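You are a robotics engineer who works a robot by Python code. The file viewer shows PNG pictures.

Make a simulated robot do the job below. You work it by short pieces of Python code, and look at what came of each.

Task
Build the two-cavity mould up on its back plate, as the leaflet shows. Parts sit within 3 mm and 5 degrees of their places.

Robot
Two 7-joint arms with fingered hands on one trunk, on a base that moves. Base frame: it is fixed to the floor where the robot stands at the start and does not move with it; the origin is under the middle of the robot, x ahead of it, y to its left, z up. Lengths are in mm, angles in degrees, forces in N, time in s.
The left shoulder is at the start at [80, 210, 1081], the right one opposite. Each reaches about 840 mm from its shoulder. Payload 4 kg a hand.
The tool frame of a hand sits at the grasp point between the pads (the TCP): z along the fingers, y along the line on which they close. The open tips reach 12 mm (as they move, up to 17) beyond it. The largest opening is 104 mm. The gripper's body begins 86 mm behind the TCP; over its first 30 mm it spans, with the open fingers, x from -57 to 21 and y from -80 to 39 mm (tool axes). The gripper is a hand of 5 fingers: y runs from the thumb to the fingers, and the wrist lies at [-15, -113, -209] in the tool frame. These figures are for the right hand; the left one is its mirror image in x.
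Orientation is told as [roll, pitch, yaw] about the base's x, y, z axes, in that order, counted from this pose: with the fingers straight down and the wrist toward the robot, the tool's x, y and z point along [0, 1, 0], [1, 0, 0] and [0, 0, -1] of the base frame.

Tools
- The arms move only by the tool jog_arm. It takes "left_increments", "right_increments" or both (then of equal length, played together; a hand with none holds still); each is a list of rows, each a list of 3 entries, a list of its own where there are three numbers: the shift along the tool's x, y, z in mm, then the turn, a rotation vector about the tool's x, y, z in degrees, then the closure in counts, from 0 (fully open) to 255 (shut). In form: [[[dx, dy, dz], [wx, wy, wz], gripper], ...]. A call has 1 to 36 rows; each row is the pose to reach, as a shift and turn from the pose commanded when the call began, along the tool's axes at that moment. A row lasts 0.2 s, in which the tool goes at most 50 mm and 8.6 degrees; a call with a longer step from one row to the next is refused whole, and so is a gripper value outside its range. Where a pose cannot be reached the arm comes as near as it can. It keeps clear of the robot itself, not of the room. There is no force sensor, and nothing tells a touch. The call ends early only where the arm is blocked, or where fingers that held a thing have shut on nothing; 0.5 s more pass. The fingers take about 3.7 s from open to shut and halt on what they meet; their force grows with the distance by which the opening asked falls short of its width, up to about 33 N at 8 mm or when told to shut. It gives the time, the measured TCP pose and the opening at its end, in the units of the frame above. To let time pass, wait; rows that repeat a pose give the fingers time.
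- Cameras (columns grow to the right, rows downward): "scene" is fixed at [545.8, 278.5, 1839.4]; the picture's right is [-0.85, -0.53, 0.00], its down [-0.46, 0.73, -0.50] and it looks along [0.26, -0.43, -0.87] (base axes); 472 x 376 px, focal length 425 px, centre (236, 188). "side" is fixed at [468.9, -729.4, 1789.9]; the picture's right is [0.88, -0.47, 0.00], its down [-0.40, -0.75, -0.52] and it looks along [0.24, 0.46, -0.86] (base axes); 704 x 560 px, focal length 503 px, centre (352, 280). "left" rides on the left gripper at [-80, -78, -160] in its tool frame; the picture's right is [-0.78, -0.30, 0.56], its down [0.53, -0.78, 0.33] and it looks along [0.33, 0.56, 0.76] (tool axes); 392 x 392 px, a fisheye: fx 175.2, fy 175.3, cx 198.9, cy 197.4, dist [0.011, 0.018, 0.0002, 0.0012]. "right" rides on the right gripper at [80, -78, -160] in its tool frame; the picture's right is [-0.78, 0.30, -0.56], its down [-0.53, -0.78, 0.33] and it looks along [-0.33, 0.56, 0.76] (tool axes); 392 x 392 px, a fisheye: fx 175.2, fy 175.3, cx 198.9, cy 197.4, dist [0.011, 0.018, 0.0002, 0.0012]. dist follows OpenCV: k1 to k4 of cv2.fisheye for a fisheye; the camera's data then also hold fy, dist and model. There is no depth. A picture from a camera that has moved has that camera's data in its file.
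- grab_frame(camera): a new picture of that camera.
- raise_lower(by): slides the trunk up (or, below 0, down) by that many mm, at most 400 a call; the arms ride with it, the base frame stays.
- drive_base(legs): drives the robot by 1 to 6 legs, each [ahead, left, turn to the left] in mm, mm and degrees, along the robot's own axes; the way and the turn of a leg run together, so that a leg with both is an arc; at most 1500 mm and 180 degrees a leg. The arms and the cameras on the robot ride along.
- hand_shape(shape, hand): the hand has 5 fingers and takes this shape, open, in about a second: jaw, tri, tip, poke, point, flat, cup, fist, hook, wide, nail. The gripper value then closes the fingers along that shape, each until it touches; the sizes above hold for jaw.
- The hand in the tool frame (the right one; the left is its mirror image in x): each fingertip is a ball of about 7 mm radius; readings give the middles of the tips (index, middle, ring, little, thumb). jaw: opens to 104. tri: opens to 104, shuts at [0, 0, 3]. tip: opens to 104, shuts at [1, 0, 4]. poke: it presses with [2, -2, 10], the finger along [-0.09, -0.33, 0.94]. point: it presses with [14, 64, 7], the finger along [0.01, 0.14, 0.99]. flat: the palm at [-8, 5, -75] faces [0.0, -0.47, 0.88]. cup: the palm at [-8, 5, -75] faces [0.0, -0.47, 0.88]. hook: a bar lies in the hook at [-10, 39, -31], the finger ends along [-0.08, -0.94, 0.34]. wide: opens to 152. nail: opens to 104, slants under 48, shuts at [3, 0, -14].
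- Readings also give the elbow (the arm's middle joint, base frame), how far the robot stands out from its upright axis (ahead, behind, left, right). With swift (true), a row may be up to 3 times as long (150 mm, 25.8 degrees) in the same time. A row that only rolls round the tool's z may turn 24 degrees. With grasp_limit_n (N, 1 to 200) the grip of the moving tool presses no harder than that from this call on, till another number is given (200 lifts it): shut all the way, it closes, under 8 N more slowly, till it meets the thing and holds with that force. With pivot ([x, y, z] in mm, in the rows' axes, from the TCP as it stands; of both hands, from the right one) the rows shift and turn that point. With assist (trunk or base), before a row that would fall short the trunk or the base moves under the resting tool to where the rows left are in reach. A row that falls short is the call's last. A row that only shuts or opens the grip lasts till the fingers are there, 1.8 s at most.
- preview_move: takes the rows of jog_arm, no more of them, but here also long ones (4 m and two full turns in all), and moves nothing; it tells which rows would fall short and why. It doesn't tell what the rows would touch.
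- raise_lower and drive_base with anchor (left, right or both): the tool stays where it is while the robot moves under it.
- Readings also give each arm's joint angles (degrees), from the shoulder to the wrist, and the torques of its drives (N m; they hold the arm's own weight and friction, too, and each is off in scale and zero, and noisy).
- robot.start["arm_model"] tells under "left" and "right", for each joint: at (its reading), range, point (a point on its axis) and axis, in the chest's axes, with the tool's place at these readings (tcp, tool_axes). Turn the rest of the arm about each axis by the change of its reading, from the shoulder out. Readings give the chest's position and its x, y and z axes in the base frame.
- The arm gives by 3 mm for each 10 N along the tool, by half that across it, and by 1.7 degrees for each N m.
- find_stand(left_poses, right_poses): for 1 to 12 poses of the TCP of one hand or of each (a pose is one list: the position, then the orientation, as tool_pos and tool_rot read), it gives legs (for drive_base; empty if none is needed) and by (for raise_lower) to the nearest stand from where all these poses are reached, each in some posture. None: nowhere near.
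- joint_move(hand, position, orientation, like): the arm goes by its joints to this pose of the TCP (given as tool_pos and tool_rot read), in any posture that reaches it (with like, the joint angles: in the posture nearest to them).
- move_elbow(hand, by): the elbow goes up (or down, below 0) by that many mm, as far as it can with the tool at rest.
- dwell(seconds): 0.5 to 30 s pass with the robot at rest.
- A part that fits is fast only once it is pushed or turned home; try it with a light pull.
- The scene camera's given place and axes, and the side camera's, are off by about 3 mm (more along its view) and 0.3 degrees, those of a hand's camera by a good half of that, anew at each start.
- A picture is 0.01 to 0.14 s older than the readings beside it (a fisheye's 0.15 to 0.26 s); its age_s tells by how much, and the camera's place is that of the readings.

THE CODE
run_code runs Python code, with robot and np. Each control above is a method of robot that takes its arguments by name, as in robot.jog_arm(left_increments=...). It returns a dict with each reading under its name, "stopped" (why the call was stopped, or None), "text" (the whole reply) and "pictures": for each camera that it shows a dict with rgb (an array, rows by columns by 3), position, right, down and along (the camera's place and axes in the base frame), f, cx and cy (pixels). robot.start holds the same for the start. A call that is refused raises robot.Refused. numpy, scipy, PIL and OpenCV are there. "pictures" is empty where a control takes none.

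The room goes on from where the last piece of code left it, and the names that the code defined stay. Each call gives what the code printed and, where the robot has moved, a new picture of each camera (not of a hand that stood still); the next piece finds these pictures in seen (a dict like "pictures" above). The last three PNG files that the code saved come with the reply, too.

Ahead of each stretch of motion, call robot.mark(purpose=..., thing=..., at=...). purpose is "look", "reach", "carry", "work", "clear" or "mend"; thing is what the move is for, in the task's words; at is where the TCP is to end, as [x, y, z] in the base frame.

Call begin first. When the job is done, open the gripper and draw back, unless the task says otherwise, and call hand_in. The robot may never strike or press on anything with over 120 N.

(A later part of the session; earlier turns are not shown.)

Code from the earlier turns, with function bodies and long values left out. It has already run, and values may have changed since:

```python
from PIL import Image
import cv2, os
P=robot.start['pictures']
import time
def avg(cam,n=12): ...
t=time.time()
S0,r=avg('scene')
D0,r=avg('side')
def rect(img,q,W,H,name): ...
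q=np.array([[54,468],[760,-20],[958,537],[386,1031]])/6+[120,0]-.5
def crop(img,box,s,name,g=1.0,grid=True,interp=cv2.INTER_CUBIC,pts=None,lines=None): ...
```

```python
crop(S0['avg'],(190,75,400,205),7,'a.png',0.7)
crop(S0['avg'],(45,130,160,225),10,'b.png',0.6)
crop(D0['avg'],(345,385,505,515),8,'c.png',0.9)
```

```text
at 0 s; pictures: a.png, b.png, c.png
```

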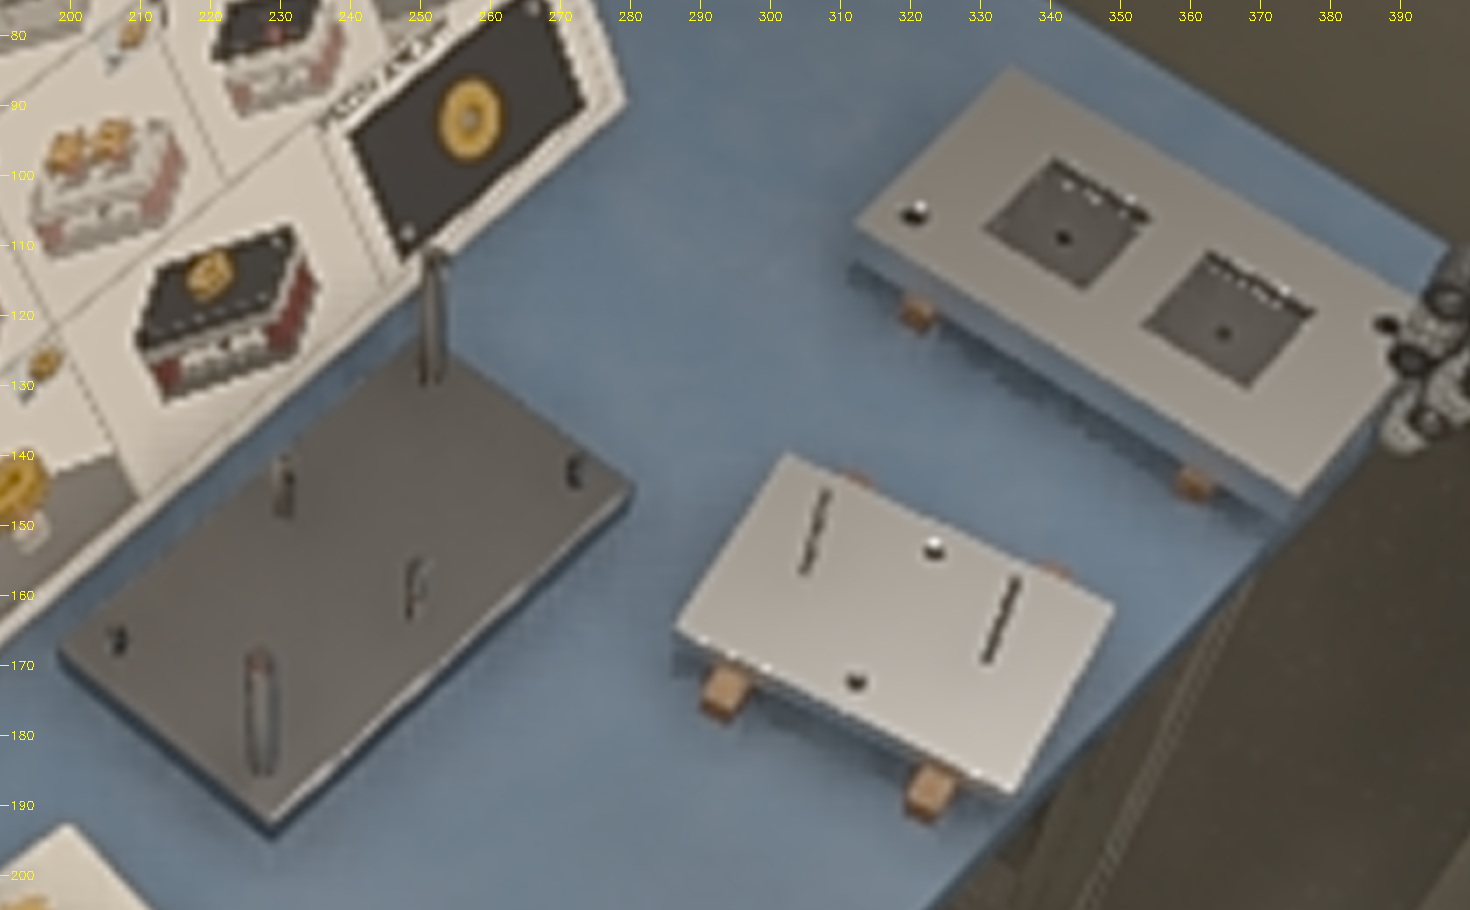

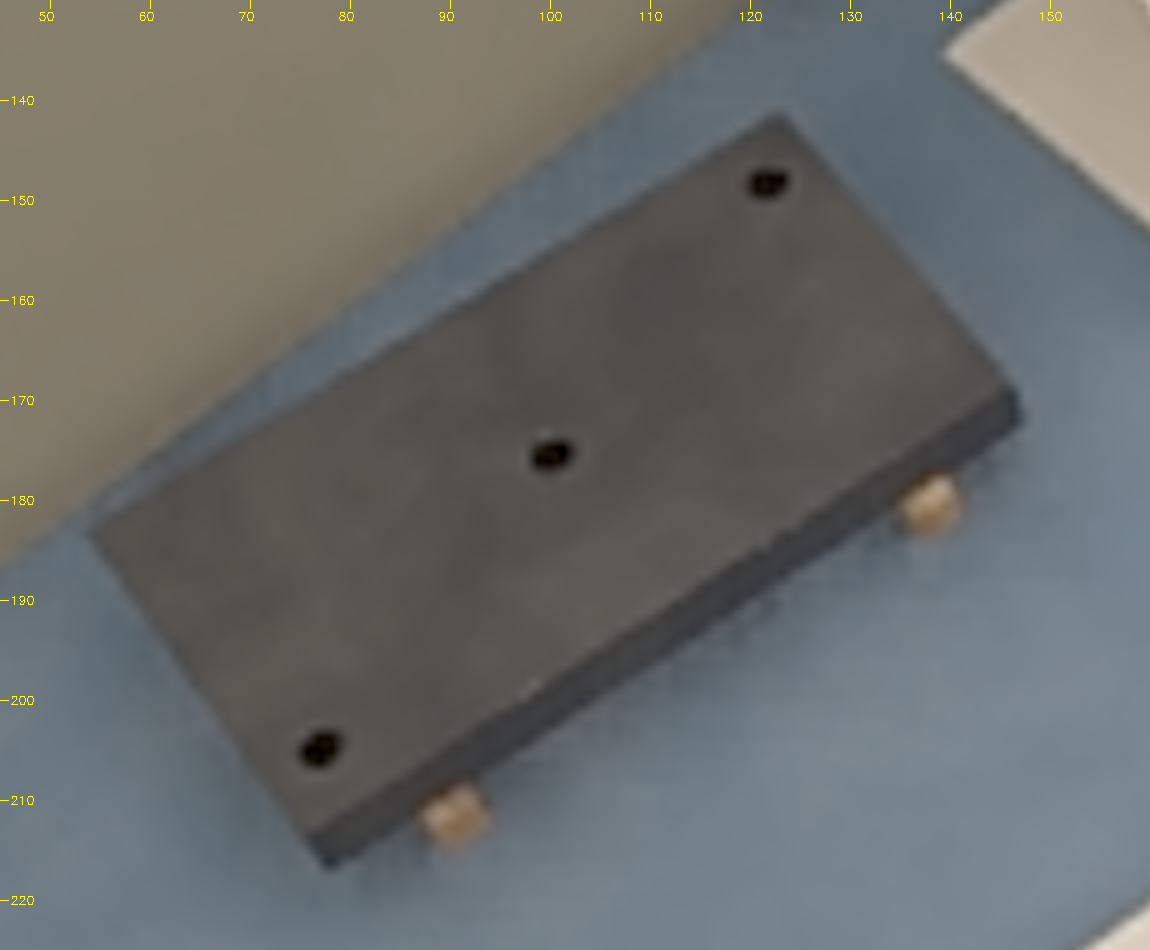

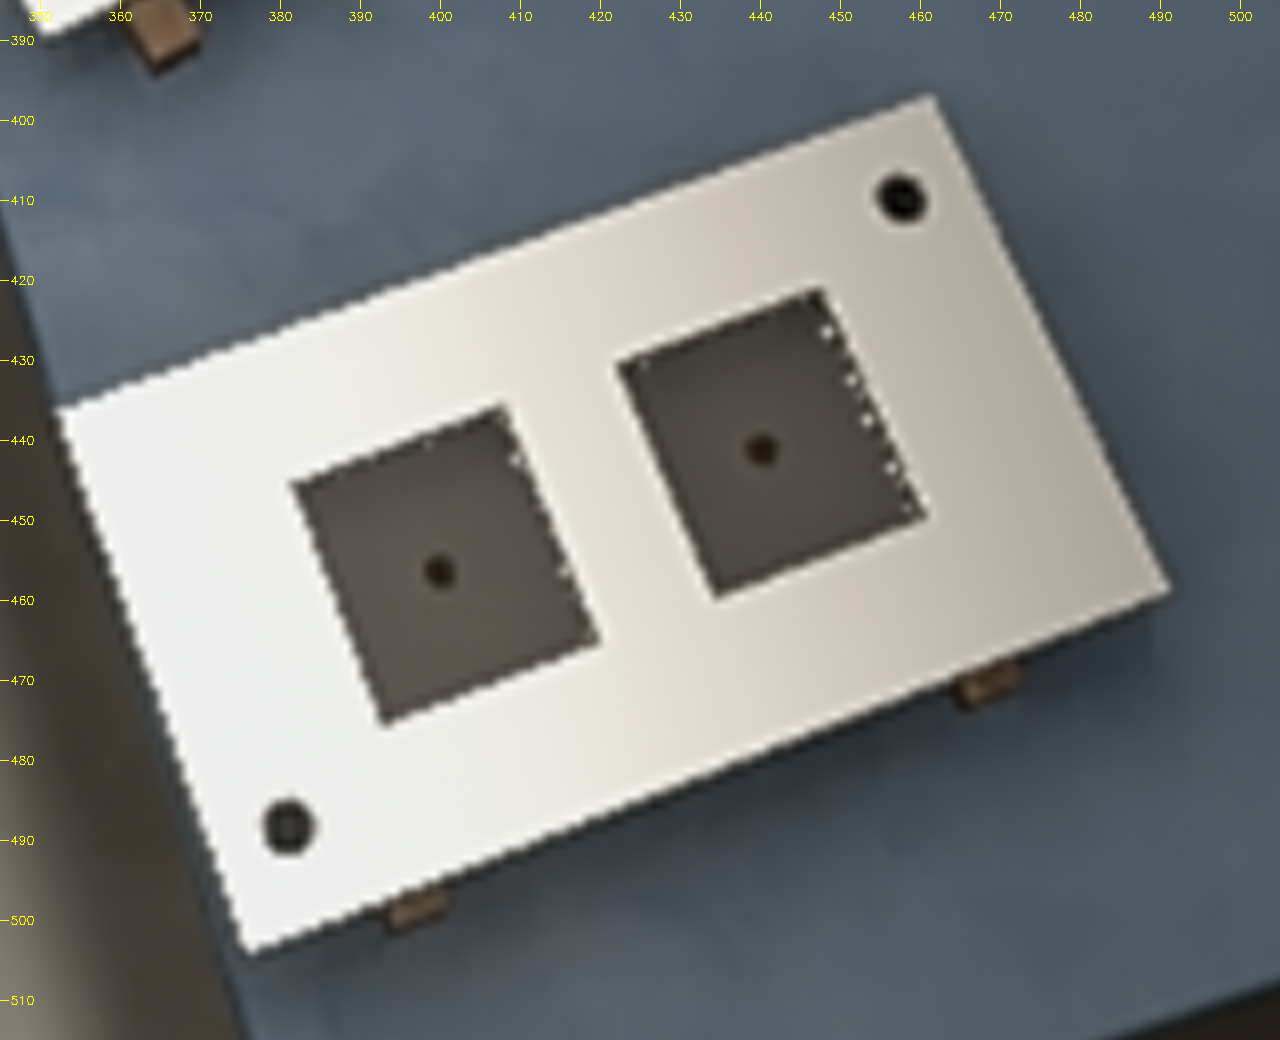

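```python
from scipy.spatial.transform import Rotation as Rot
from scipy.optimize import least_squares
np.set_printoptions(precision=2,suppress=True,linewidth=160)
def camR(c): 
    R=np.array([c['right'],c['down'],c['along']]).T
    U,_,V=np.linalg.svd(R); return U@V
def proj(c,X):
    X=np.asarray(X,float); q=(X-c['position'])@camR(c)
    if c.get('model')=='fisheye':
        r=np.hypot(q[...,0],q[...,1]); th=np.arctan2(r,q[...,2]); k=c['dist']
        td=th*(1+k[0]*th**2+k[1]*th**4+k[2]*th**6+k[3]*th**8); s=td/np.maximum(r,1e-9)
        return np.stack([c['f']*q[...,0]*s+c['cx'],c['fy']*q[...,1]*s+c['cy']],-1)
    return np.stack([c['f']*q[...,0]/q[...,2]+c['cx'],c['f']*q[...,1]/q[...,2]+c['cy']],-1)
def ray(c,uv):
    uv=np.asarray(uv,float)
    x=(uv[...,0]-c['cx'])/c['f']; y=(uv[...,1]-c['cy'])/c.get('fy',c['f'])
    if c.get('model')=='fisheye':
        td=np.hypot(x,y); th=td.copy(); k=c['dist']
        for i in range(20): th=td/(1+k[0]*th**2+k[1]*th**4+k[2]*th**6+k[3]*th**8)
        s=np.sin(th)/np.maximum(td,1e-9); d=np.stack([x*s,y*s,np.cos(th)],-1)
    else:
        d=np.stack([x,y,np.ones_like(x)],-1); d/=np.linalg.norm(d,axis=-1,keepdims=True)
    return d@camR(c).T
def onz(c,uv,z):
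    d=ray(c,uv); t=(z-c['position'][2])/d[...,2]; return c['position']+d*t[...,None]
def tri(obs):
    A=np.zeros((3,3));b=np.zeros(3)
    for c,uv in obs:
        d=ray(c,uv); M=np.eye(3)-np.outer(d,d); A+=M; b+=M@c['position']
    X=np.linalg.solve(A,b)
    return X,np.concatenate([proj(c,X)-uv for c,uv in obs])
def cp(o,s): return lambda x,y: np.array([o[0]+x/s,o[1]+y/s])
d1=cp((295,105),9); d2=cp((320,220),7); s1=cp((60,185),7); s2=cp((190,75),7); s3=cp((45,130),10); d3=cp((345,385),8); d4=cp((430,120),4); s4=cp((120,0),6)
C={'mat_a':(s1(65,702),d1(703,80)),'mat_b':(s1(356,1142),d1(88,154)),'mat_c':(s1(1297,399),d1(289,1205)),'mat_d':(s1(979,53),d1(1000,1100)),
'ins1':(s1(222,714),d1(568,140)),'ins2':(s1(917,209),d1(773,890)),'r1big':(s1(438,578),d1(568,285)),'r1sm':(s1(577,751),d1(294,326)),
'r2big':(s1(651,575),d1(444,444)),'r2sm':(s1(844,438),d1(486,657)),'bush':(s1(1130,337),d1(431,972)),'ring':(s1(393,882),d1(300,215)),
'bp_a':(s2(58,648),d2(818,108)),'bp_b':(s2(272,820),d2(482,197)),'bp_c':(s2(634,485),d2(724,772)),
'ej_a':(s2(676,628),d2(484,670)),'ej_b':(s2(788,452),d2(667,942)),'ej_c':(s2(1115,606),d2(216,1189)),'ej_d':(s2(1013,794),d2(46,893)),
'ej_h1':(s2(856,681),d2(293,819)),'ej_h2':(s2(934,550),d2(419,1021)),
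'ej_p1b':(s2(805,574),d2(475,858)),'ej_p1t':(s2(828,491),d2(487,770)),'ej_p2b':(s2(987,661),d2(235,985)),'ej_p2t':(s2(1017,578),d2(235,902)),
'cv_a':(s2(853,224),d3(933,94)),'cv_b':(s2(1011,66),d3(1171,589)),'cv_d':(s2(1297,496),d3(54,410)),'cv_h1':(s2(915,213),d3(902,198)),'cv_h2':(s2(1387,324),d3(289,827)),
'cv_p1':(s2(1064,238),d3(762,450)),'cv_p2':(s2(1223,333),d3(440,572)),
'pk1':(s2(984,228),d3(822,287)),'pk2':(s2(1085,290),d3(614,364)),'pk3':(s2(1142,325),d3(505,403)),'pk4':(s2(1250,389),d3(290,483)),
'pil1b':(s2(262,765),d2(555,220)),'pil1t':(s2(260,657),d2(570,72)),'pil2b':(s2(432,375),d2(1010,637)),'pil2t':(s2(436,258),d2(1063,510)),
'g1b':(s2(412,612),d2(667,450)),'g1t':(s2(418,563),d2(679,389)),'g2b':(s2(284,512),d2(881,391)),'g2t':(s2(283,462),d2(898,330)),
'dw1':(s2(118,640),d2(783,150)),'dw2':(s2(576,472),d2(766,695)),
'tp_h1':(s3(321,748),d4(51,39)),'tp_c':(s3(552,455),d4(149,132)),'tp_a':(s3(88,535),d4(190,7)),'tp_b':(s3(308,838),d4(15,24)),'tp_d':(s3(1010,381),d4(103,272)),
'lf_a':(s4(54,468),d4(399,35)),'lf_c':(s4(958,537),d4(372,1070)),'lf_d':(s4(386,1031),d4(40,427)),
'sl1t':(s1(732,387),d1(646,620)),'sl2t':(s1(899,598),d1(283,665)),'sl1b':(s1(740,414),d1(644,686)),'sl2b':(s1(906,623),d1(286,730)),
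'peg1':(s1(815,313),d1(727,787)),'peg2':(s1(968,495),d1(387,828)),
}
for k,(a,b) in C.items():
    X,e=tri([(S0,a),(D0,b)]); print(k,X,e)
crop(D0['avg'],(420,110,510,205),11,'a.png',0.5)
```

```text
mat_a [1049.13  228.04  835.34] [ 0.5   0.45  0.48 -0.34]
mat_b [868.27 285.86 837.17] [ 0.96  0.83  0.9  -0.52]
mat_c [746.5  -92.5  834.03] [ 0.88  0.71  1.09 -0.55]
mat_d [ 926.65 -150.51  834.27] [ 0.64  0.59  0.86 -0.52]
ins1 [989.85 204.33 855.57] [ 0.92  0.81  0.9  -0.61]
ins2 [900.3  -74.9  855.11] [ 0.82  0.73  1.02 -0.61]
r1big [950.35 131.83 875.37] [ 0.94  0.83  0.97 -0.64]
r1sm [873.73 153.7  875.57] [ 0.96  0.84  0.99 -0.59]
r2big [889.96  92.96 875.41] [ 0.94  0.83  1.02 -0.62]
r2sm [863.6   18.08 874.76] [ 0.97  0.84  1.11 -0.65]
bush [801.63 -67.85 870.59] [ 0.88  0.74  1.07 -0.58]
ring [906.24 216.94 851.94] [ 0.89  0.78  0.88 -0.54]
bp_a [ 972.42 -210.31  843.56] [ 0.5   0.48  0.72 -0.44]
bp_b [ 856.88 -188.73  843.7 ] [ 0.85  0.74  1.16 -0.66]
bp_c [ 815.66 -401.48  842.91] [ 0.79  0.67  1.27 -0.68]
ej_a [ 765.98 -342.79  852.99] [ 0.61  0.5   0.93 -0.48]
ej_b [ 768.09 -442.73  853.12] [ 0.61  0.5   1.   -0.52]
ej_c [ 621.78 -445.69  850.95] [ 1.06  0.71  1.64 -0.78]
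ej_d [ 619.45 -345.09  851.8 ] [ 0.96  0.65  1.38 -0.63]
ej_h1 [ 693.42 -358.43  852.55] [ 0.94  0.69  1.39 -0.69]
ej_h2 [ 694.73 -430.17  853.28] [ 0.94  0.7   1.48 -0.74]
ej_p1b [ 734.07 -393.69  851.38] [ 0.83  0.65  1.29 -0.66]
ej_p1t [ 733.55 -393.18  909.4 ] [ 0.7   0.56  1.11 -0.57]
ej_p2b [ 654.28 -395.29  850.79] [ 0.9   0.63  1.36 -0.65]
ej_p2t [ 654.21 -395.03  909.25] [ 0.93  0.66  1.42 -0.68]
cv_a [ 798.29 -559.36  860.15] [ 0.65  0.56  1.21 -0.63]
cv_b [ 780.31 -677.89  860.04] [ 0.58  0.49  1.19 -0.61]
cv_d [ 580.72 -526.31  860.68] [ 1.1   0.68  1.78 -0.85]
cv_h1 [ 777.51 -576.95  862.2 ] [ 0.79  0.66  1.47 -0.76]
cv_h2 [ 583.38 -628.41  860.96] [ 0.98  0.6   1.72 -0.85]
cv_p1 [ 719.78 -608.38  850.82] [ 0.78  0.6   1.44 -0.73]
cv_p2 [ 641.   -596.74  850.69] [ 0.84  0.57  1.47 -0.73]
pk1 [ 749.23 -585.44  861.89] [ 0.73  0.59  1.35 -0.69]
pk2 [ 698.1  -577.65  861.37] [ 0.9   0.66  1.59 -0.81]
pk3 [ 670.79 -573.37  861.34] [ 0.71  0.5   1.24 -0.62]
pk4 [ 618.98 -565.78  861.7 ] [ 0.81  0.53  1.37 -0.67]
pil1b [ 873.45 -207.57  843.28] [ 0.84  0.74  1.16 -0.67]
pil1t [ 871.98 -206.6   923.32] [ 0.91  0.83  1.27 -0.76]
pil2b [ 914.99 -404.86  845.07] [ 0.63  0.6   1.06 -0.61]
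pil2t [ 915.88 -404.16  920.45] [ 0.56  0.55  0.96 -0.56]
g1b [ 860.03 -299.06  843.51] [ 0.97  0.86  1.45 -0.82]
g1t [ 859.01 -298.97  879.83] [ 0.79  0.71  1.18 -0.68]
g2b [ 930.05 -312.89  844.37] [ 0.75  0.71  1.16 -0.68]
g2t [ 929.84 -312.36  879.44] [ 0.74  0.71  1.15 -0.69]
dw1 [ 950.64 -222.57  849.95] [ 0.75  0.71  1.08 -0.66]
dw2 [ 836.9  -388.9   851.41] [ 0.71  0.63  1.15 -0.63]
tp_h1 [1164.67   60.47  863.72] [ 0.71  0.68  0.78 -0.61]
tp_c [1173.27  -39.41  863.37] [ 0.7   0.7   0.85 -0.65]
tp_a [1264.57   44.4   860.88] [ 0.47  0.46  0.52 -0.43]
tp_b [1149.48   81.9   865.28] [ 0.51  0.48  0.55 -0.43]
tp_d [1081.91 -123.13  863.74] [ 0.92  0.91  1.22 -0.85]
lf_a [1150.6  -211.24 1089.77] [ 0.77  0.94  1.16 -0.97]
lf_c [ 925.84 -595.57  830.28] [ 0.44  0.44  0.89 -0.48]
lf_d [1002.12 -184.37  829.51] [ 0.86  0.82  1.2  -0.76]
sl1t [913.56  19.76 861.86] [ 0.73  0.65  0.84 -0.52]
sl2t [818.36  52.04 861.83] [ 0.85  0.72  0.95 -0.52]
sl1b [914.23  19.78 835.41] [ 0.87  0.77  1.01 -0.62]
sl2b [818.25  52.12 835.71] [ 0.89  0.75  1.   -0.54]
peg1 [914.13 -26.07 838.9 ] [ 0.66  0.59  0.8  -0.48]
peg2 [824.93   3.26 841.15] [ 0.92  0.78  1.08 -0.59]
at 0 s; pictures: a.png
```

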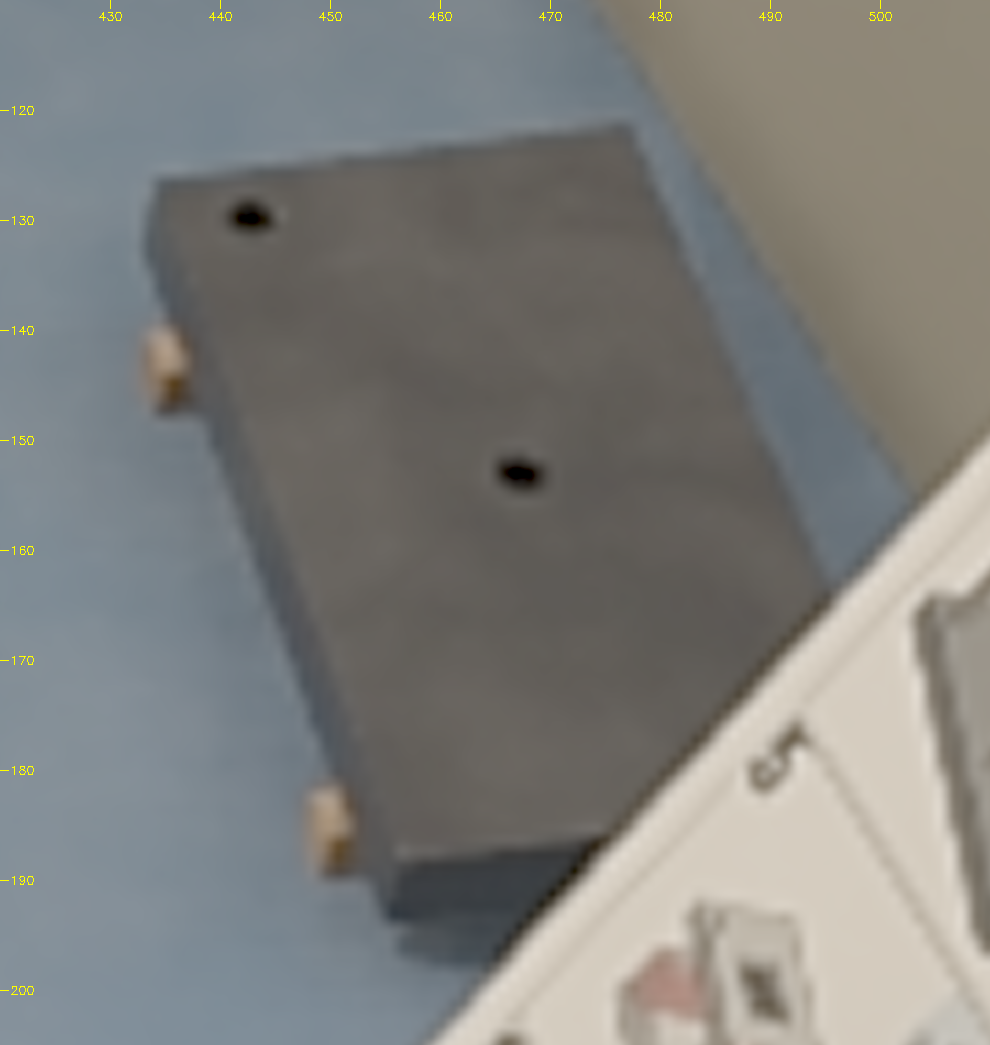

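```python
L0,r=avg('left',8); R0,r=avg('right',8)
for uv in [(251,99),(443,61),(684,443),(389,549)]: print(onz(D0,np.array(uv),829.5))
XX={k:tri([(S0,a),(D0,b)])[0] for k,(a,b) in C.items()}
crop(L0['avg'],(180,30,392,200),7,'a.png',0.8,pts=proj(L0,np.array(list(XX.values()))))
crop(R0['avg'],(50,55,260,240),7,'b.png',0.8,pts=proj(R0,np.array(list(XX.values()))))
print([m for m in dir(robot) if not m.startswith('_')])
```

```text
[773.85 451.94 829.5 ]
[1352.77  337.57  829.5 ]
[1121.82 -822.83  829.5 ]
[ 547.95 -713.95  829.5 ]
['Refused', 'start']
at 0 s; pictures: a.png, b.png
```

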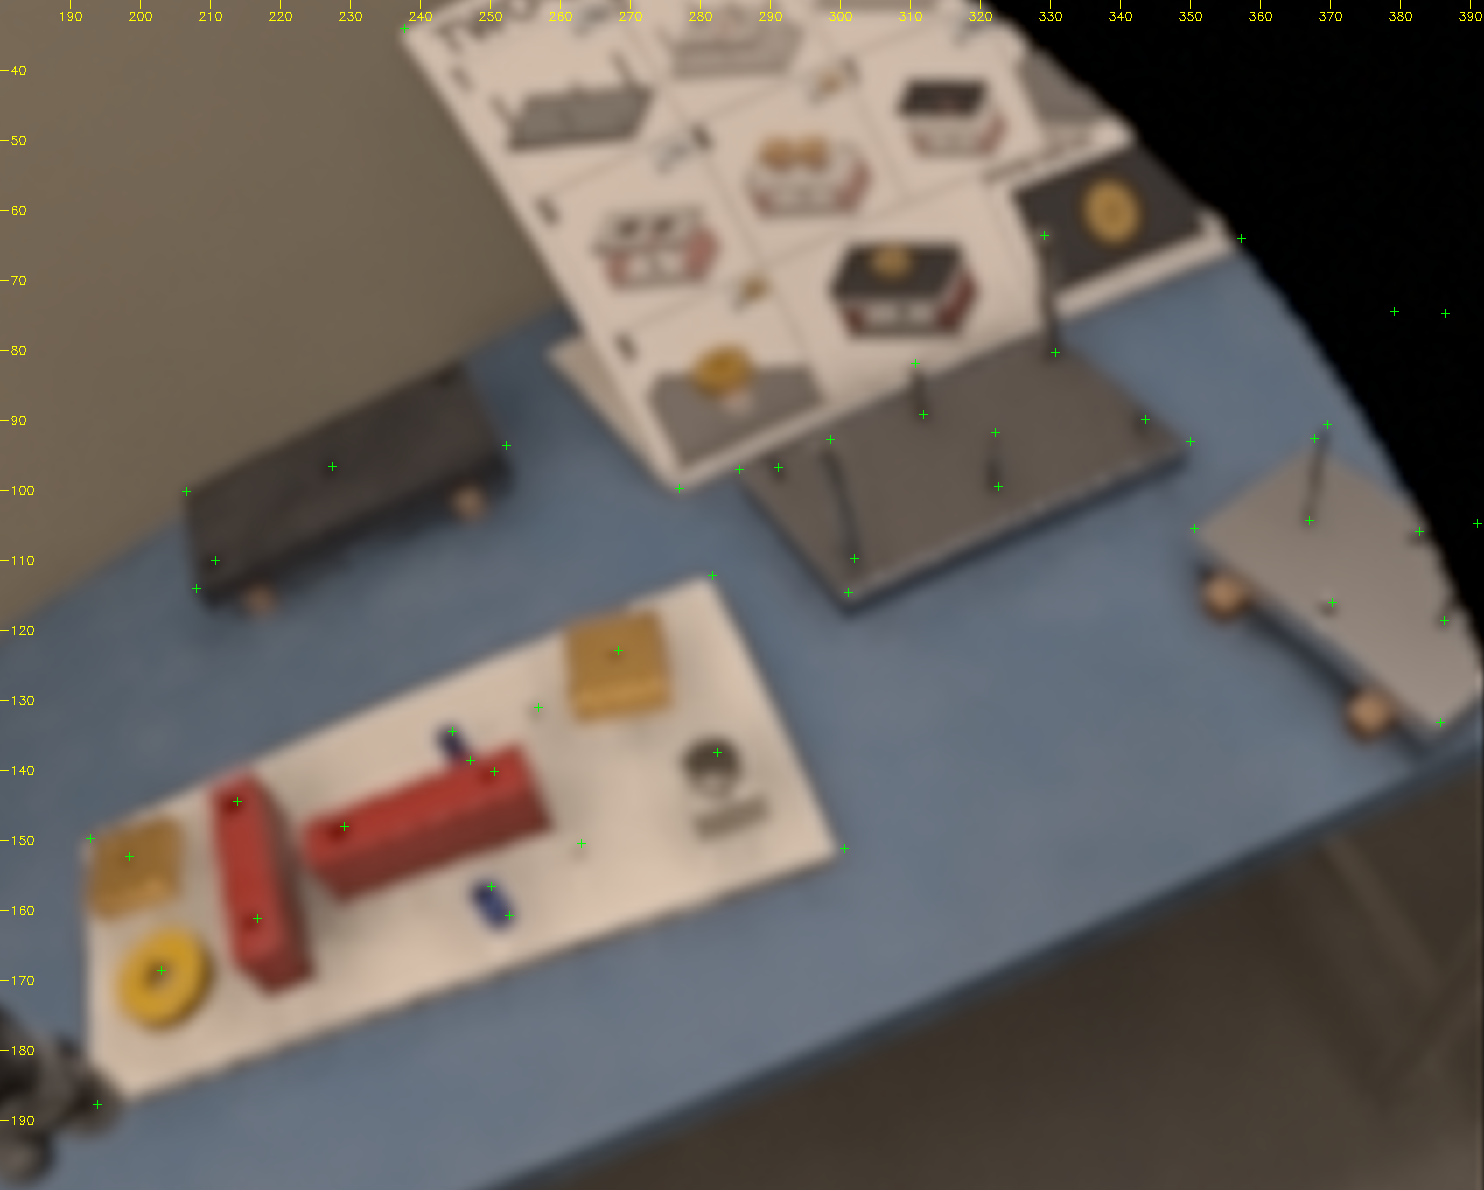

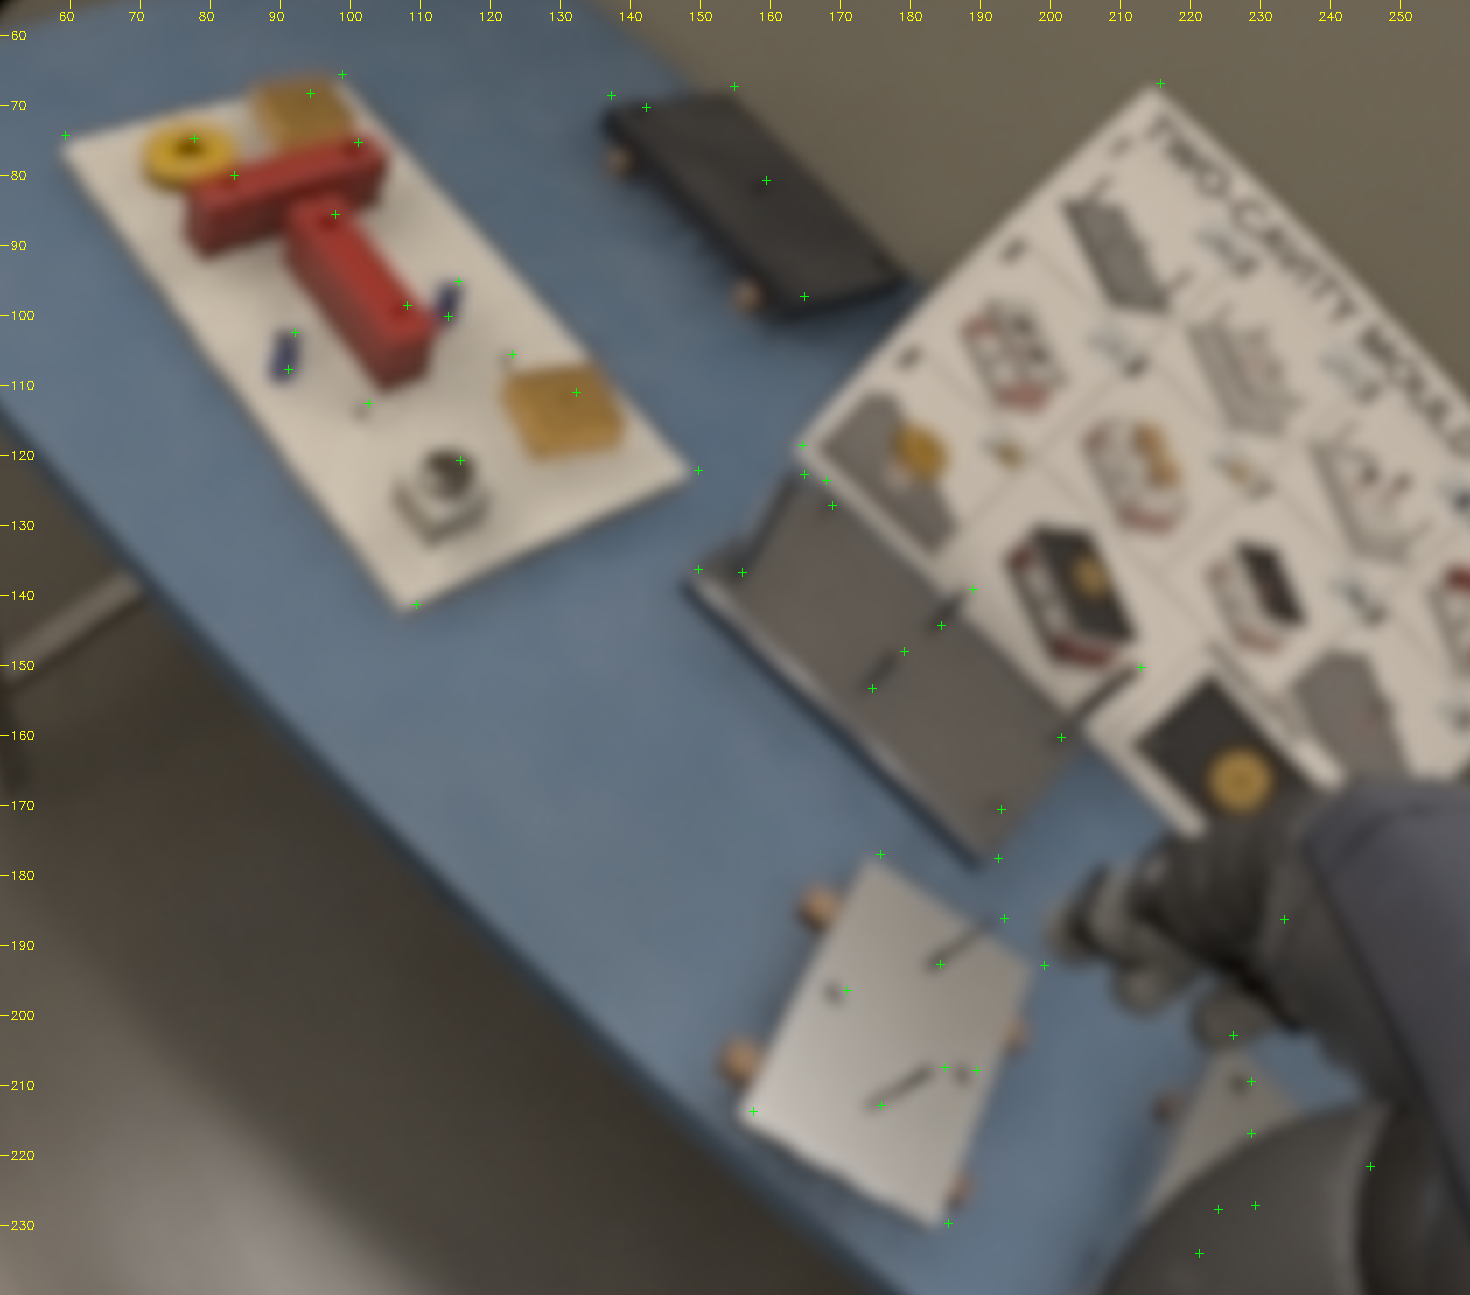

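```python
AM=robot.start['arm_model']
R_DOWN=np.array([[0,1,0],[1,0,0],[0,0,-1.]]).T
def rpy2R(a): return Rot.from_euler('xyz',a,degrees=True).as_matrix()@R_DOWN
def R2rpy(R): return Rot.from_matrix(R@R_DOWN.T).as_euler('xyz',degrees=True)
def rv(v): return Rot.from_rotvec(np.radians(v)).as_matrix()
def lg(R): return np.degrees(Rot.from_matrix(R).as_rotvec())
def Rz(a): return rv([0,0,a])
def TT(R,p):
    T=np.eye(4);T[:3,:3]=R;T[:3,3]=p;return T
inv=np.linalg.inv
def ap(T,X): return np.asarray(X,float)@T[:3,:3].T+T[:3,3]
def rod(a,t):
    K=np.array([[0,-a[2],a[1]],[a[2],0,-a[0]],[-a[1],a[0],0]]); return np.eye(3)+np.sin(t)*K+(1-np.cos(t))*K@K
KM={h:dict(at=np.array(m['at']),rg=np.array(m['range']),P=np.array(m['point']),A=np.array(m['axis'])/np.linalg.norm(m['axis'],axis=1)[:,None],tcp=np.array(m['tcp']),R=np.array(m['tool_axes']).T) for h,m in AM.items()}
def fk(h,q):
    m=KM[h];R=np.eye(3);p=np.zeros(3);Ps=[];As=[]
    for i in range(7):
        Ps.append(R@m['P'][i]+p);As.append(R@m['A'][i])
        Ri=rod(m['A'][i],np.radians(q[i]-m['at'][i])); p=p+R@(m['P'][i]-Ri@m['P'][i]); R=R@Ri
    return R@m['tcp']+p,R@m['R'],np.array(Ps),np.array(As)
def ik(h,p,R,q0,it=60,center=0.1):
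    m=KM[h];q=np.array(q0,float);mid=m['rg'].mean(1);hr=(m['rg'][:,1]-m['rg'][:,0])/2
    for k in range(it):
        pp,RR,Ps,As=fk(h,q)
        e=np.r_[p-pp,200*Rot.from_matrix(R@RR.T).as_rotvec()]
        J=np.vstack([np.cross(As,pp-Ps).T,200*As.T]); Ji=J.T@inv(J@J.T+100*np.eye(6))
        n=(q-mid)/hr
        dq=Ji@e+(np.eye(7)-Ji@J)@(-center*3*n**5)*(k<it-8)
        dq*=min(1,0.25/(np.abs(dq).max()+1e-9)); q=np.clip(q+np.degrees(dq),m['rg'][:,0],m['rg'][:,1])
    pp,RR,Ps,As=fk(h,q)
    return q,np.linalg.norm(p-pp)+3*np.linalg.norm(lg(R@RR.T)),(hr-np.abs(q-mid)).min(),Ps
TY=-11.0
def vu(v,u,z=0): return Rz(TY)@np.array([v,u,z])
def tovu(p): return Rz(-TY)@np.array(p)
tasks=[('ej pick','right',[694,-394,850],91),('ej pickL','left',[694,-394,850],-89),('mould R','right',[894,-306,850],-11),('mould R hi','right',[894,-306,960],-11),('mould L','left',[894,-306,870],-11),('mould L hi','left',[894,-306,960],-11),
('cav pick','right',[680,-602,850],81.5),('top pick L','left',[1173,-39,852],-18),('top pick R','right',[1173,-39,852],-18),
('r1 L','left',[912,143,860],-106),('r1 R','right',[912,143,860],74),('r2 L','left',[877,55,860],-19),('r2 R','right',[877,55,860],-19),
('railL L','left',[912,-215,870],-101),('railR L','left',[877,-397,870],-101),('railL R','right',[912,-215,870],79),('railR R','right',[877,-397,870],79),
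('ins1 L','left',[990,204,848],-25),('ring L','left',[906,217,848],-30),('bush L','left',[802,-68,865],-50)]
for st in [(420,-80,1200),(450,-50,1250),(480,-50,1300),(480,-50,1150)]:
    print(st)
    for n,h,p,y in tasks:
        pc=tovu(p)-np.array(st); q,e,mg,Ps=ik(h,pc,rpy2R([0,0,y-TY]),KM[h]['at'],120)
        print('  %-12s err %5.1f margin %5.1f'%(n,e,mg),q.round(0),'elbow',(Ps[3]+st).round(0))
```

```text
.  45. -77.  93.  14. -81.  57.] elbow [ 677. -397.  985.]
  mould R hi   err   0.0 margin  33.2 [ 26.  81. -89.  99.  46. -82.  75.] elbow [ 754. -437. 1154.]
  mould L      err   0.0 margin  38.4 [-62.  37.  39.  82. -37. -77.  20.] elbow [565. -25. 952.]
  mould L hi   err   0.0 margin  34.1 [-73.  58.  58.  87. -55. -78.   4.] elbow [ 554. -112. 1033.]
  cav pick     err   0.0 margin  22.3 [  85.   68.  -93.   78.  105.  -89. -100.] elbow [ 503. -567. 1087.]
  top pick L   err   0.0 margin  24.8 [ -2.  67.  51.  27. -27. -53. -33.] elbow [ 768.  106. 1072.]
  top pick R   err 485.6 margin   0.0 [-58.  89. -60.   2.  40. -39.  46.] elbow [ 669.  -43. 1186.]
  r1 L         err   0.0 margin   9.9 [   9.   84.  110.   56.  -84. -105. -161.] elbow [ 795.  162. 1174.]
  r1 R         err 163.5 margin   0.0 [-56.  83. -37.   2.  69. -46. -52.] elbow [ 671.  -49. 1150.]
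  r2 L         err   0.0 margin  22.6 [-32.  17.  67. 112.  10. -92. -43.] elbow [558.  72. 912.]
  r2 R         err   0.0 margin  21.5 [-54.  71. -63.  24.  22. -80.  89.] elbow [ 676.  -71. 1096.]
  railL L      err   0.0 margin  17.0 [ -42.   75.   95.   68.  -46.  -98. -118.] elbow [ 699.  -79. 1127.]
  railR L      err   0.0 margin  27.6 [-47.  60.  51.  49.  -6. -87. -78.] elbow [ 657.  -66. 1039.]
  railL R      err   0.0 margin  44.8 [ 13.  60. -66.  63.  81. -70. -52.] elbow [ 742. -363. 1042.]
  railR R      err   0.0 margin  36.8 [ 40.  62. -74.  69.  92. -78. -69.] elbow [ 685. -472. 1054.]
  ins1 L       err   0.0 margin  26.3 [  7.  58.  76.  70. -19. -89. -86.] elbow [ 751.  141. 1040.]
  ring L       err   0.0 margin  18.1 [   6.   67.   95.   84.  -33.  -97. -111.] elbow [ 775.  139. 1085.]
  bush L       err   0.0 margin  19.9 [-61.   1.  72. 121.  26. -95. -41.] elbow [481. 122. 900.]
(450, -50, 1250)
  ej pick      err   0.0 margin  24.7 [  82.   60. -111.  102.   93.  -71.  -83.] elbow [ 544. -522. 1106.]
  ej pickL     err   0.0 margin  44.8 [-46.  21. -10.  84.  17. -70. -22.] elbow [592.  99. 963.]
  mould R      err   0.0 margin  40.4 [ 30.  19. -63.  96.  -4. -75.  36.] elbow [ 596. -318.  964.]
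  mould R hi   err   0.0 margin  33.3 [ 35.  69. -93. 106.  34. -82.  74.] elbow [ 747. -435. 1146.]
  mould L      err   0.0 margin  39.7 [-58.  29.  22.  79. -32. -75.  35.] elbow [590.  48. 979.]
  mould L hi   err   0.0 margin  32.1 [-69.  42.  40.  86. -43. -83.  21.] elbow [ 582.  -19. 1016.]
  cav pick     err   0.0 margin  17.8 [  89.   64.  -96.   73.  102.  -88. -110.] elbow [ 511. -529. 1119.]
  top pick L   err   0.0 margin  34.7 [-10.  58.  53.  37. -23. -51. -34.] elbow [ 769.  104. 1082.]
  top pick R   err 398.2 margin   0.0 [-55.  82. -60.   2.  37. -38.  52.] elbow [ 711.  -26. 1202.]
  r1 L         err   0.0 margin   6.0 [   2.   74.  106.   64.  -73. -105. -166.] elbow [ 818.  155. 1174.]
  r1 R         err  48.5 margin   0.0 [-54.  73. -38.   2.  67. -43. -49.] elbow [ 704.  -38. 1150.]
  r2 L         err   0.0 margin  32.0 [-63.  34. 111. 114.   1. -83. -65.] elbow [ 590.   -1. 1005.]
  r2 R         err   0.0 margin  31.3 [-49.  61. -64.  38.  16. -84.  95.] elbow [ 712.  -76. 1100.]
  railL L      err   0.0 margin  16.5 [-25.  34.  23.  71.  24. -98. -80.] elbow [664.  88. 993.]
  railR L      err   0.0 margin  35.3 [-49.  52.  40.  48.   5. -80. -73.] elbow [ 667.  -17. 1052.]
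  railL R      err   0.0 margin  46.7 [ 21.  51. -70.  69.  76. -68. -54.] elbow [ 734. -357. 1057.]
  railR R      err   0.0 margin  37.9 [ 48.  55. -78.  71.  89. -77. -75.] elbow [ 675. -452. 1074.]
  ins1 L       err   0.0 margin  27.5 [  7.  36.  56.  76.   6. -88. -74.] elbow [ 696.  166. 1001.]
  ring L       err   0.0 margin  19.7 [ 27.  19.  32.  89.  26. -95. -72.] elbow [606. 189. 961.]
  bush L       err   0.0 margin  23.5 [ -76.   57.  124.  121.   -8.  -89. -100.] elbow [ 575.  -92. 1096.]
(480, -50, 1300)
  ej pick      err   9.3 margin   0.0 [  17.   -3.    6.  100.   34. -115. -115.] elbow [ 523. -246. 1002.]
  ej pickL     err   0.0 margin  53.9 [-47.  16. -14.  81.  16. -61. -20.] elbow [ 604.  119. 1006.]
  mould R      err   0.0 margin  50.3 [ 33.   5. -60.  95. -13. -65.  30.] elbow [ 562. -283. 1001.]
  mould R hi   err   0.0 margin  28.1 [ 39.  37. -84. 109.   9. -87.  53.] elbow [ 683. -387. 1060.]
  mould L      err   0.0 margin  43.1 [-54.  21.  10.  78. -30. -72.  46.] elbow [ 608.   86. 1014.]
  mould L hi   err   0.0 margin  31.0 [-62.  29.  22.  88. -33. -84.  34.] elbow [ 611.   45. 1028.]
  cav pick     err   0.0 margin  13.4 [  94.   59. -101.   71.   98.  -85. -115.] elbow [ 521. -516. 1149.]
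  top pick L   err   0.0 margin  38.7 [-12.  50.  54.  41. -17. -48. -37.] elbow [ 773.   99. 1101.]
  top pick R   err 472.2 margin   0.0 [-60.  79. -58.   2.  37. -33.  54.] elbow [ 719.  -15. 1234.]
  r1 L         err   0.0 margin  22.3 [  75.   49.  -79.   64.   84.  -93. -108.] elbow [ 597.  383. 1101.]
  r1 R         err  56.7 margin   0.0 [-57.  69. -37.   2.  68. -37. -50.] elbow [ 718.  -37. 1176.]
  r2 L         err   0.0 margin  20.5 [-62.  42. 127. 111.   4. -77. -84.] elbow [ 644.  -32. 1087.]
  r2 R         err   0.0 margin  31.5 [-54.  56. -58.  34.   9. -80.  99.] elbow [ 714.  -72. 1124.]
  railL L      err   0.0 margin  24.1 [-21.  25.  13.  73.  31. -91. -79.] elbow [ 659.  118. 1021.]
  railR L      err   0.0 margin  40.8 [-49.  43.  34.  50.  13. -74. -71.] elbow [ 675.    8. 1070.]
  railL R      err   0.0 margin  49.0 [ 23.  41. -70.  71.  69. -66. -57.] elbow [ 728. -352. 1072.]
  railR R      err   0.0 margin  39.6 [ 53.  46. -80.  73.  82. -75. -78.] elbow [ 670. -442. 1091.]
  ins1 L       err   0.0 margin  33.5 [ 14.  25.  45.  75.  18. -82. -73.] elbow [ 672.  175. 1023.]
  ring L       err   0.0 margin  25.6 [ 30.  13.  32.  86.  30. -89. -78.] elbow [ 606.  176. 1004.]
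  bush L       err   0.0 margin  10.0 [ -79.   56.  137.  117.    0.  -83. -109.] elbow [ 595.  -94. 1145.]
(480, -50, 1150)
  ej pick      err   0.0 margin  21.1 [  86.   73. -103.  118.  104.  -74.  -73.] elbow [ 558. -548. 1068.]
  ej pickL     err   0.0 margin  28.5 [-40.  29. -24.  97.  20. -87.  -8.] elbow [662.  85. 879.]
  mould R      err   0.0 margin  31.1 [ 36.  67. -96. 112.  31. -84.  77.] elbow [ 769. -440. 1037.]
  mould R hi   err   0.0 margin  29.3 [ 34.  92. -87. 115.  57. -86.  82.] elbow [ 794. -444. 1162.]
  mould L      err   0.0 margin  27.0 [-72.  39.  37.  92. -42. -88.  23.] elbow [600.  -9. 906.]
  mould L hi   err   0.0 margin  24.2 [-83.  62.  55.  93. -64. -85.   6.] elbow [ 574.  -99. 1001.]
  cav pick     err   0.0 margin  10.5 [  97.   77.  -96.   86.  114.  -92. -103.] elbow [ 504. -548. 1087.]
  top pick L   err   0.0 margin  46.9 [-20.  64.  63.  59. -31. -68. -40.] elbow [ 800.   52. 1011.]
  top pick R   err 302.5 margin   0.0 [-54.  89. -61.   2.  35. -50.  53.] elbow [ 747.  -27. 1134.]
  r1 L         err   3.2 margin   0.0 [   3.   98.  118.   80. -100. -101. -172.] elbow [ 853.  161. 1204.]
  r1 R         err   0.0 margin  31.5 [-42.  71. -53.  33.  61. -57. -20.] elbow [ 776.  -83. 1042.]
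  r2 L         err   0.0 margin  17.5 [ -41.   77.  108.  129.  -32.  -92. -100.] elbow [ 764.  -47. 1087.]
  r2 R         err   0.0 margin  20.8 [-43.  79. -88.  53.  44. -94. 104.] elbow [ 786.  -73. 1093.]
  railL L      err   0.0 margin  17.5 [ -55.   88.  103.   86.  -58.  -97. -124.] elbow [ 714.  -95. 1147.]
  railR L      err   0.0 margin  21.4 [-64.  65.  65.  65. -20. -94. -78.] elbow [ 659.  -88. 1016.]
  railL R      err   0.0 margin  43.8 [ 26.  64. -76.  85.  85. -71. -39.] elbow [ 788. -395. 1014.]
  railR R      err   0.0 margin  35.3 [ 55.  67. -80.  87.  99. -80. -62.] elbow [ 701. -494. 1031.]
  ins1 L       err   0.0 margin  22.2 [  -2.   78.   98.   91.  -43.  -93. -106.] elbow [ 851.  134. 1093.]
  ring L       err   0.0 margin  16.3 [   5.   85.  106.  102.  -53.  -99. -129.] elbow [ 857.  168. 1131.]
  bush L       err   0.0 margin   9.7 [ -67.   82.  114.  137.  -33.  -95. -114.] elbow [ 656. -121. 1119.]
at 0 s; pictures: none, as the robot has not moved
```

```python
a=crop(L0['avg'],(0,0,392,392),2.4,None,0.6); b=crop(R0['avg'],(0,0,392,392),2.4,None,0.6)
Image.fromarray(np.hstack([a,b])).save('a.png')
crop(D0['avg'],(0,0,400,560),2.4,'b.png',0.6)
a=crop(D0['avg'],(70,0,220,115),6,None,0.6); b=crop(D0['avg'],(150,215,300,330),6,None,0.6); c=crop(S0['avg'],(220,261,370,376),6,None,0.6); d=crop(S0['avg'],(322,60,472,175),6,None,0.6)
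Image.fromarray(np.vstack([np.hstack([a,b]),np.hstack([c,d])])).save('c.png')
```

```text
at 0 s; pictures: a.png, b.png, c.png
```

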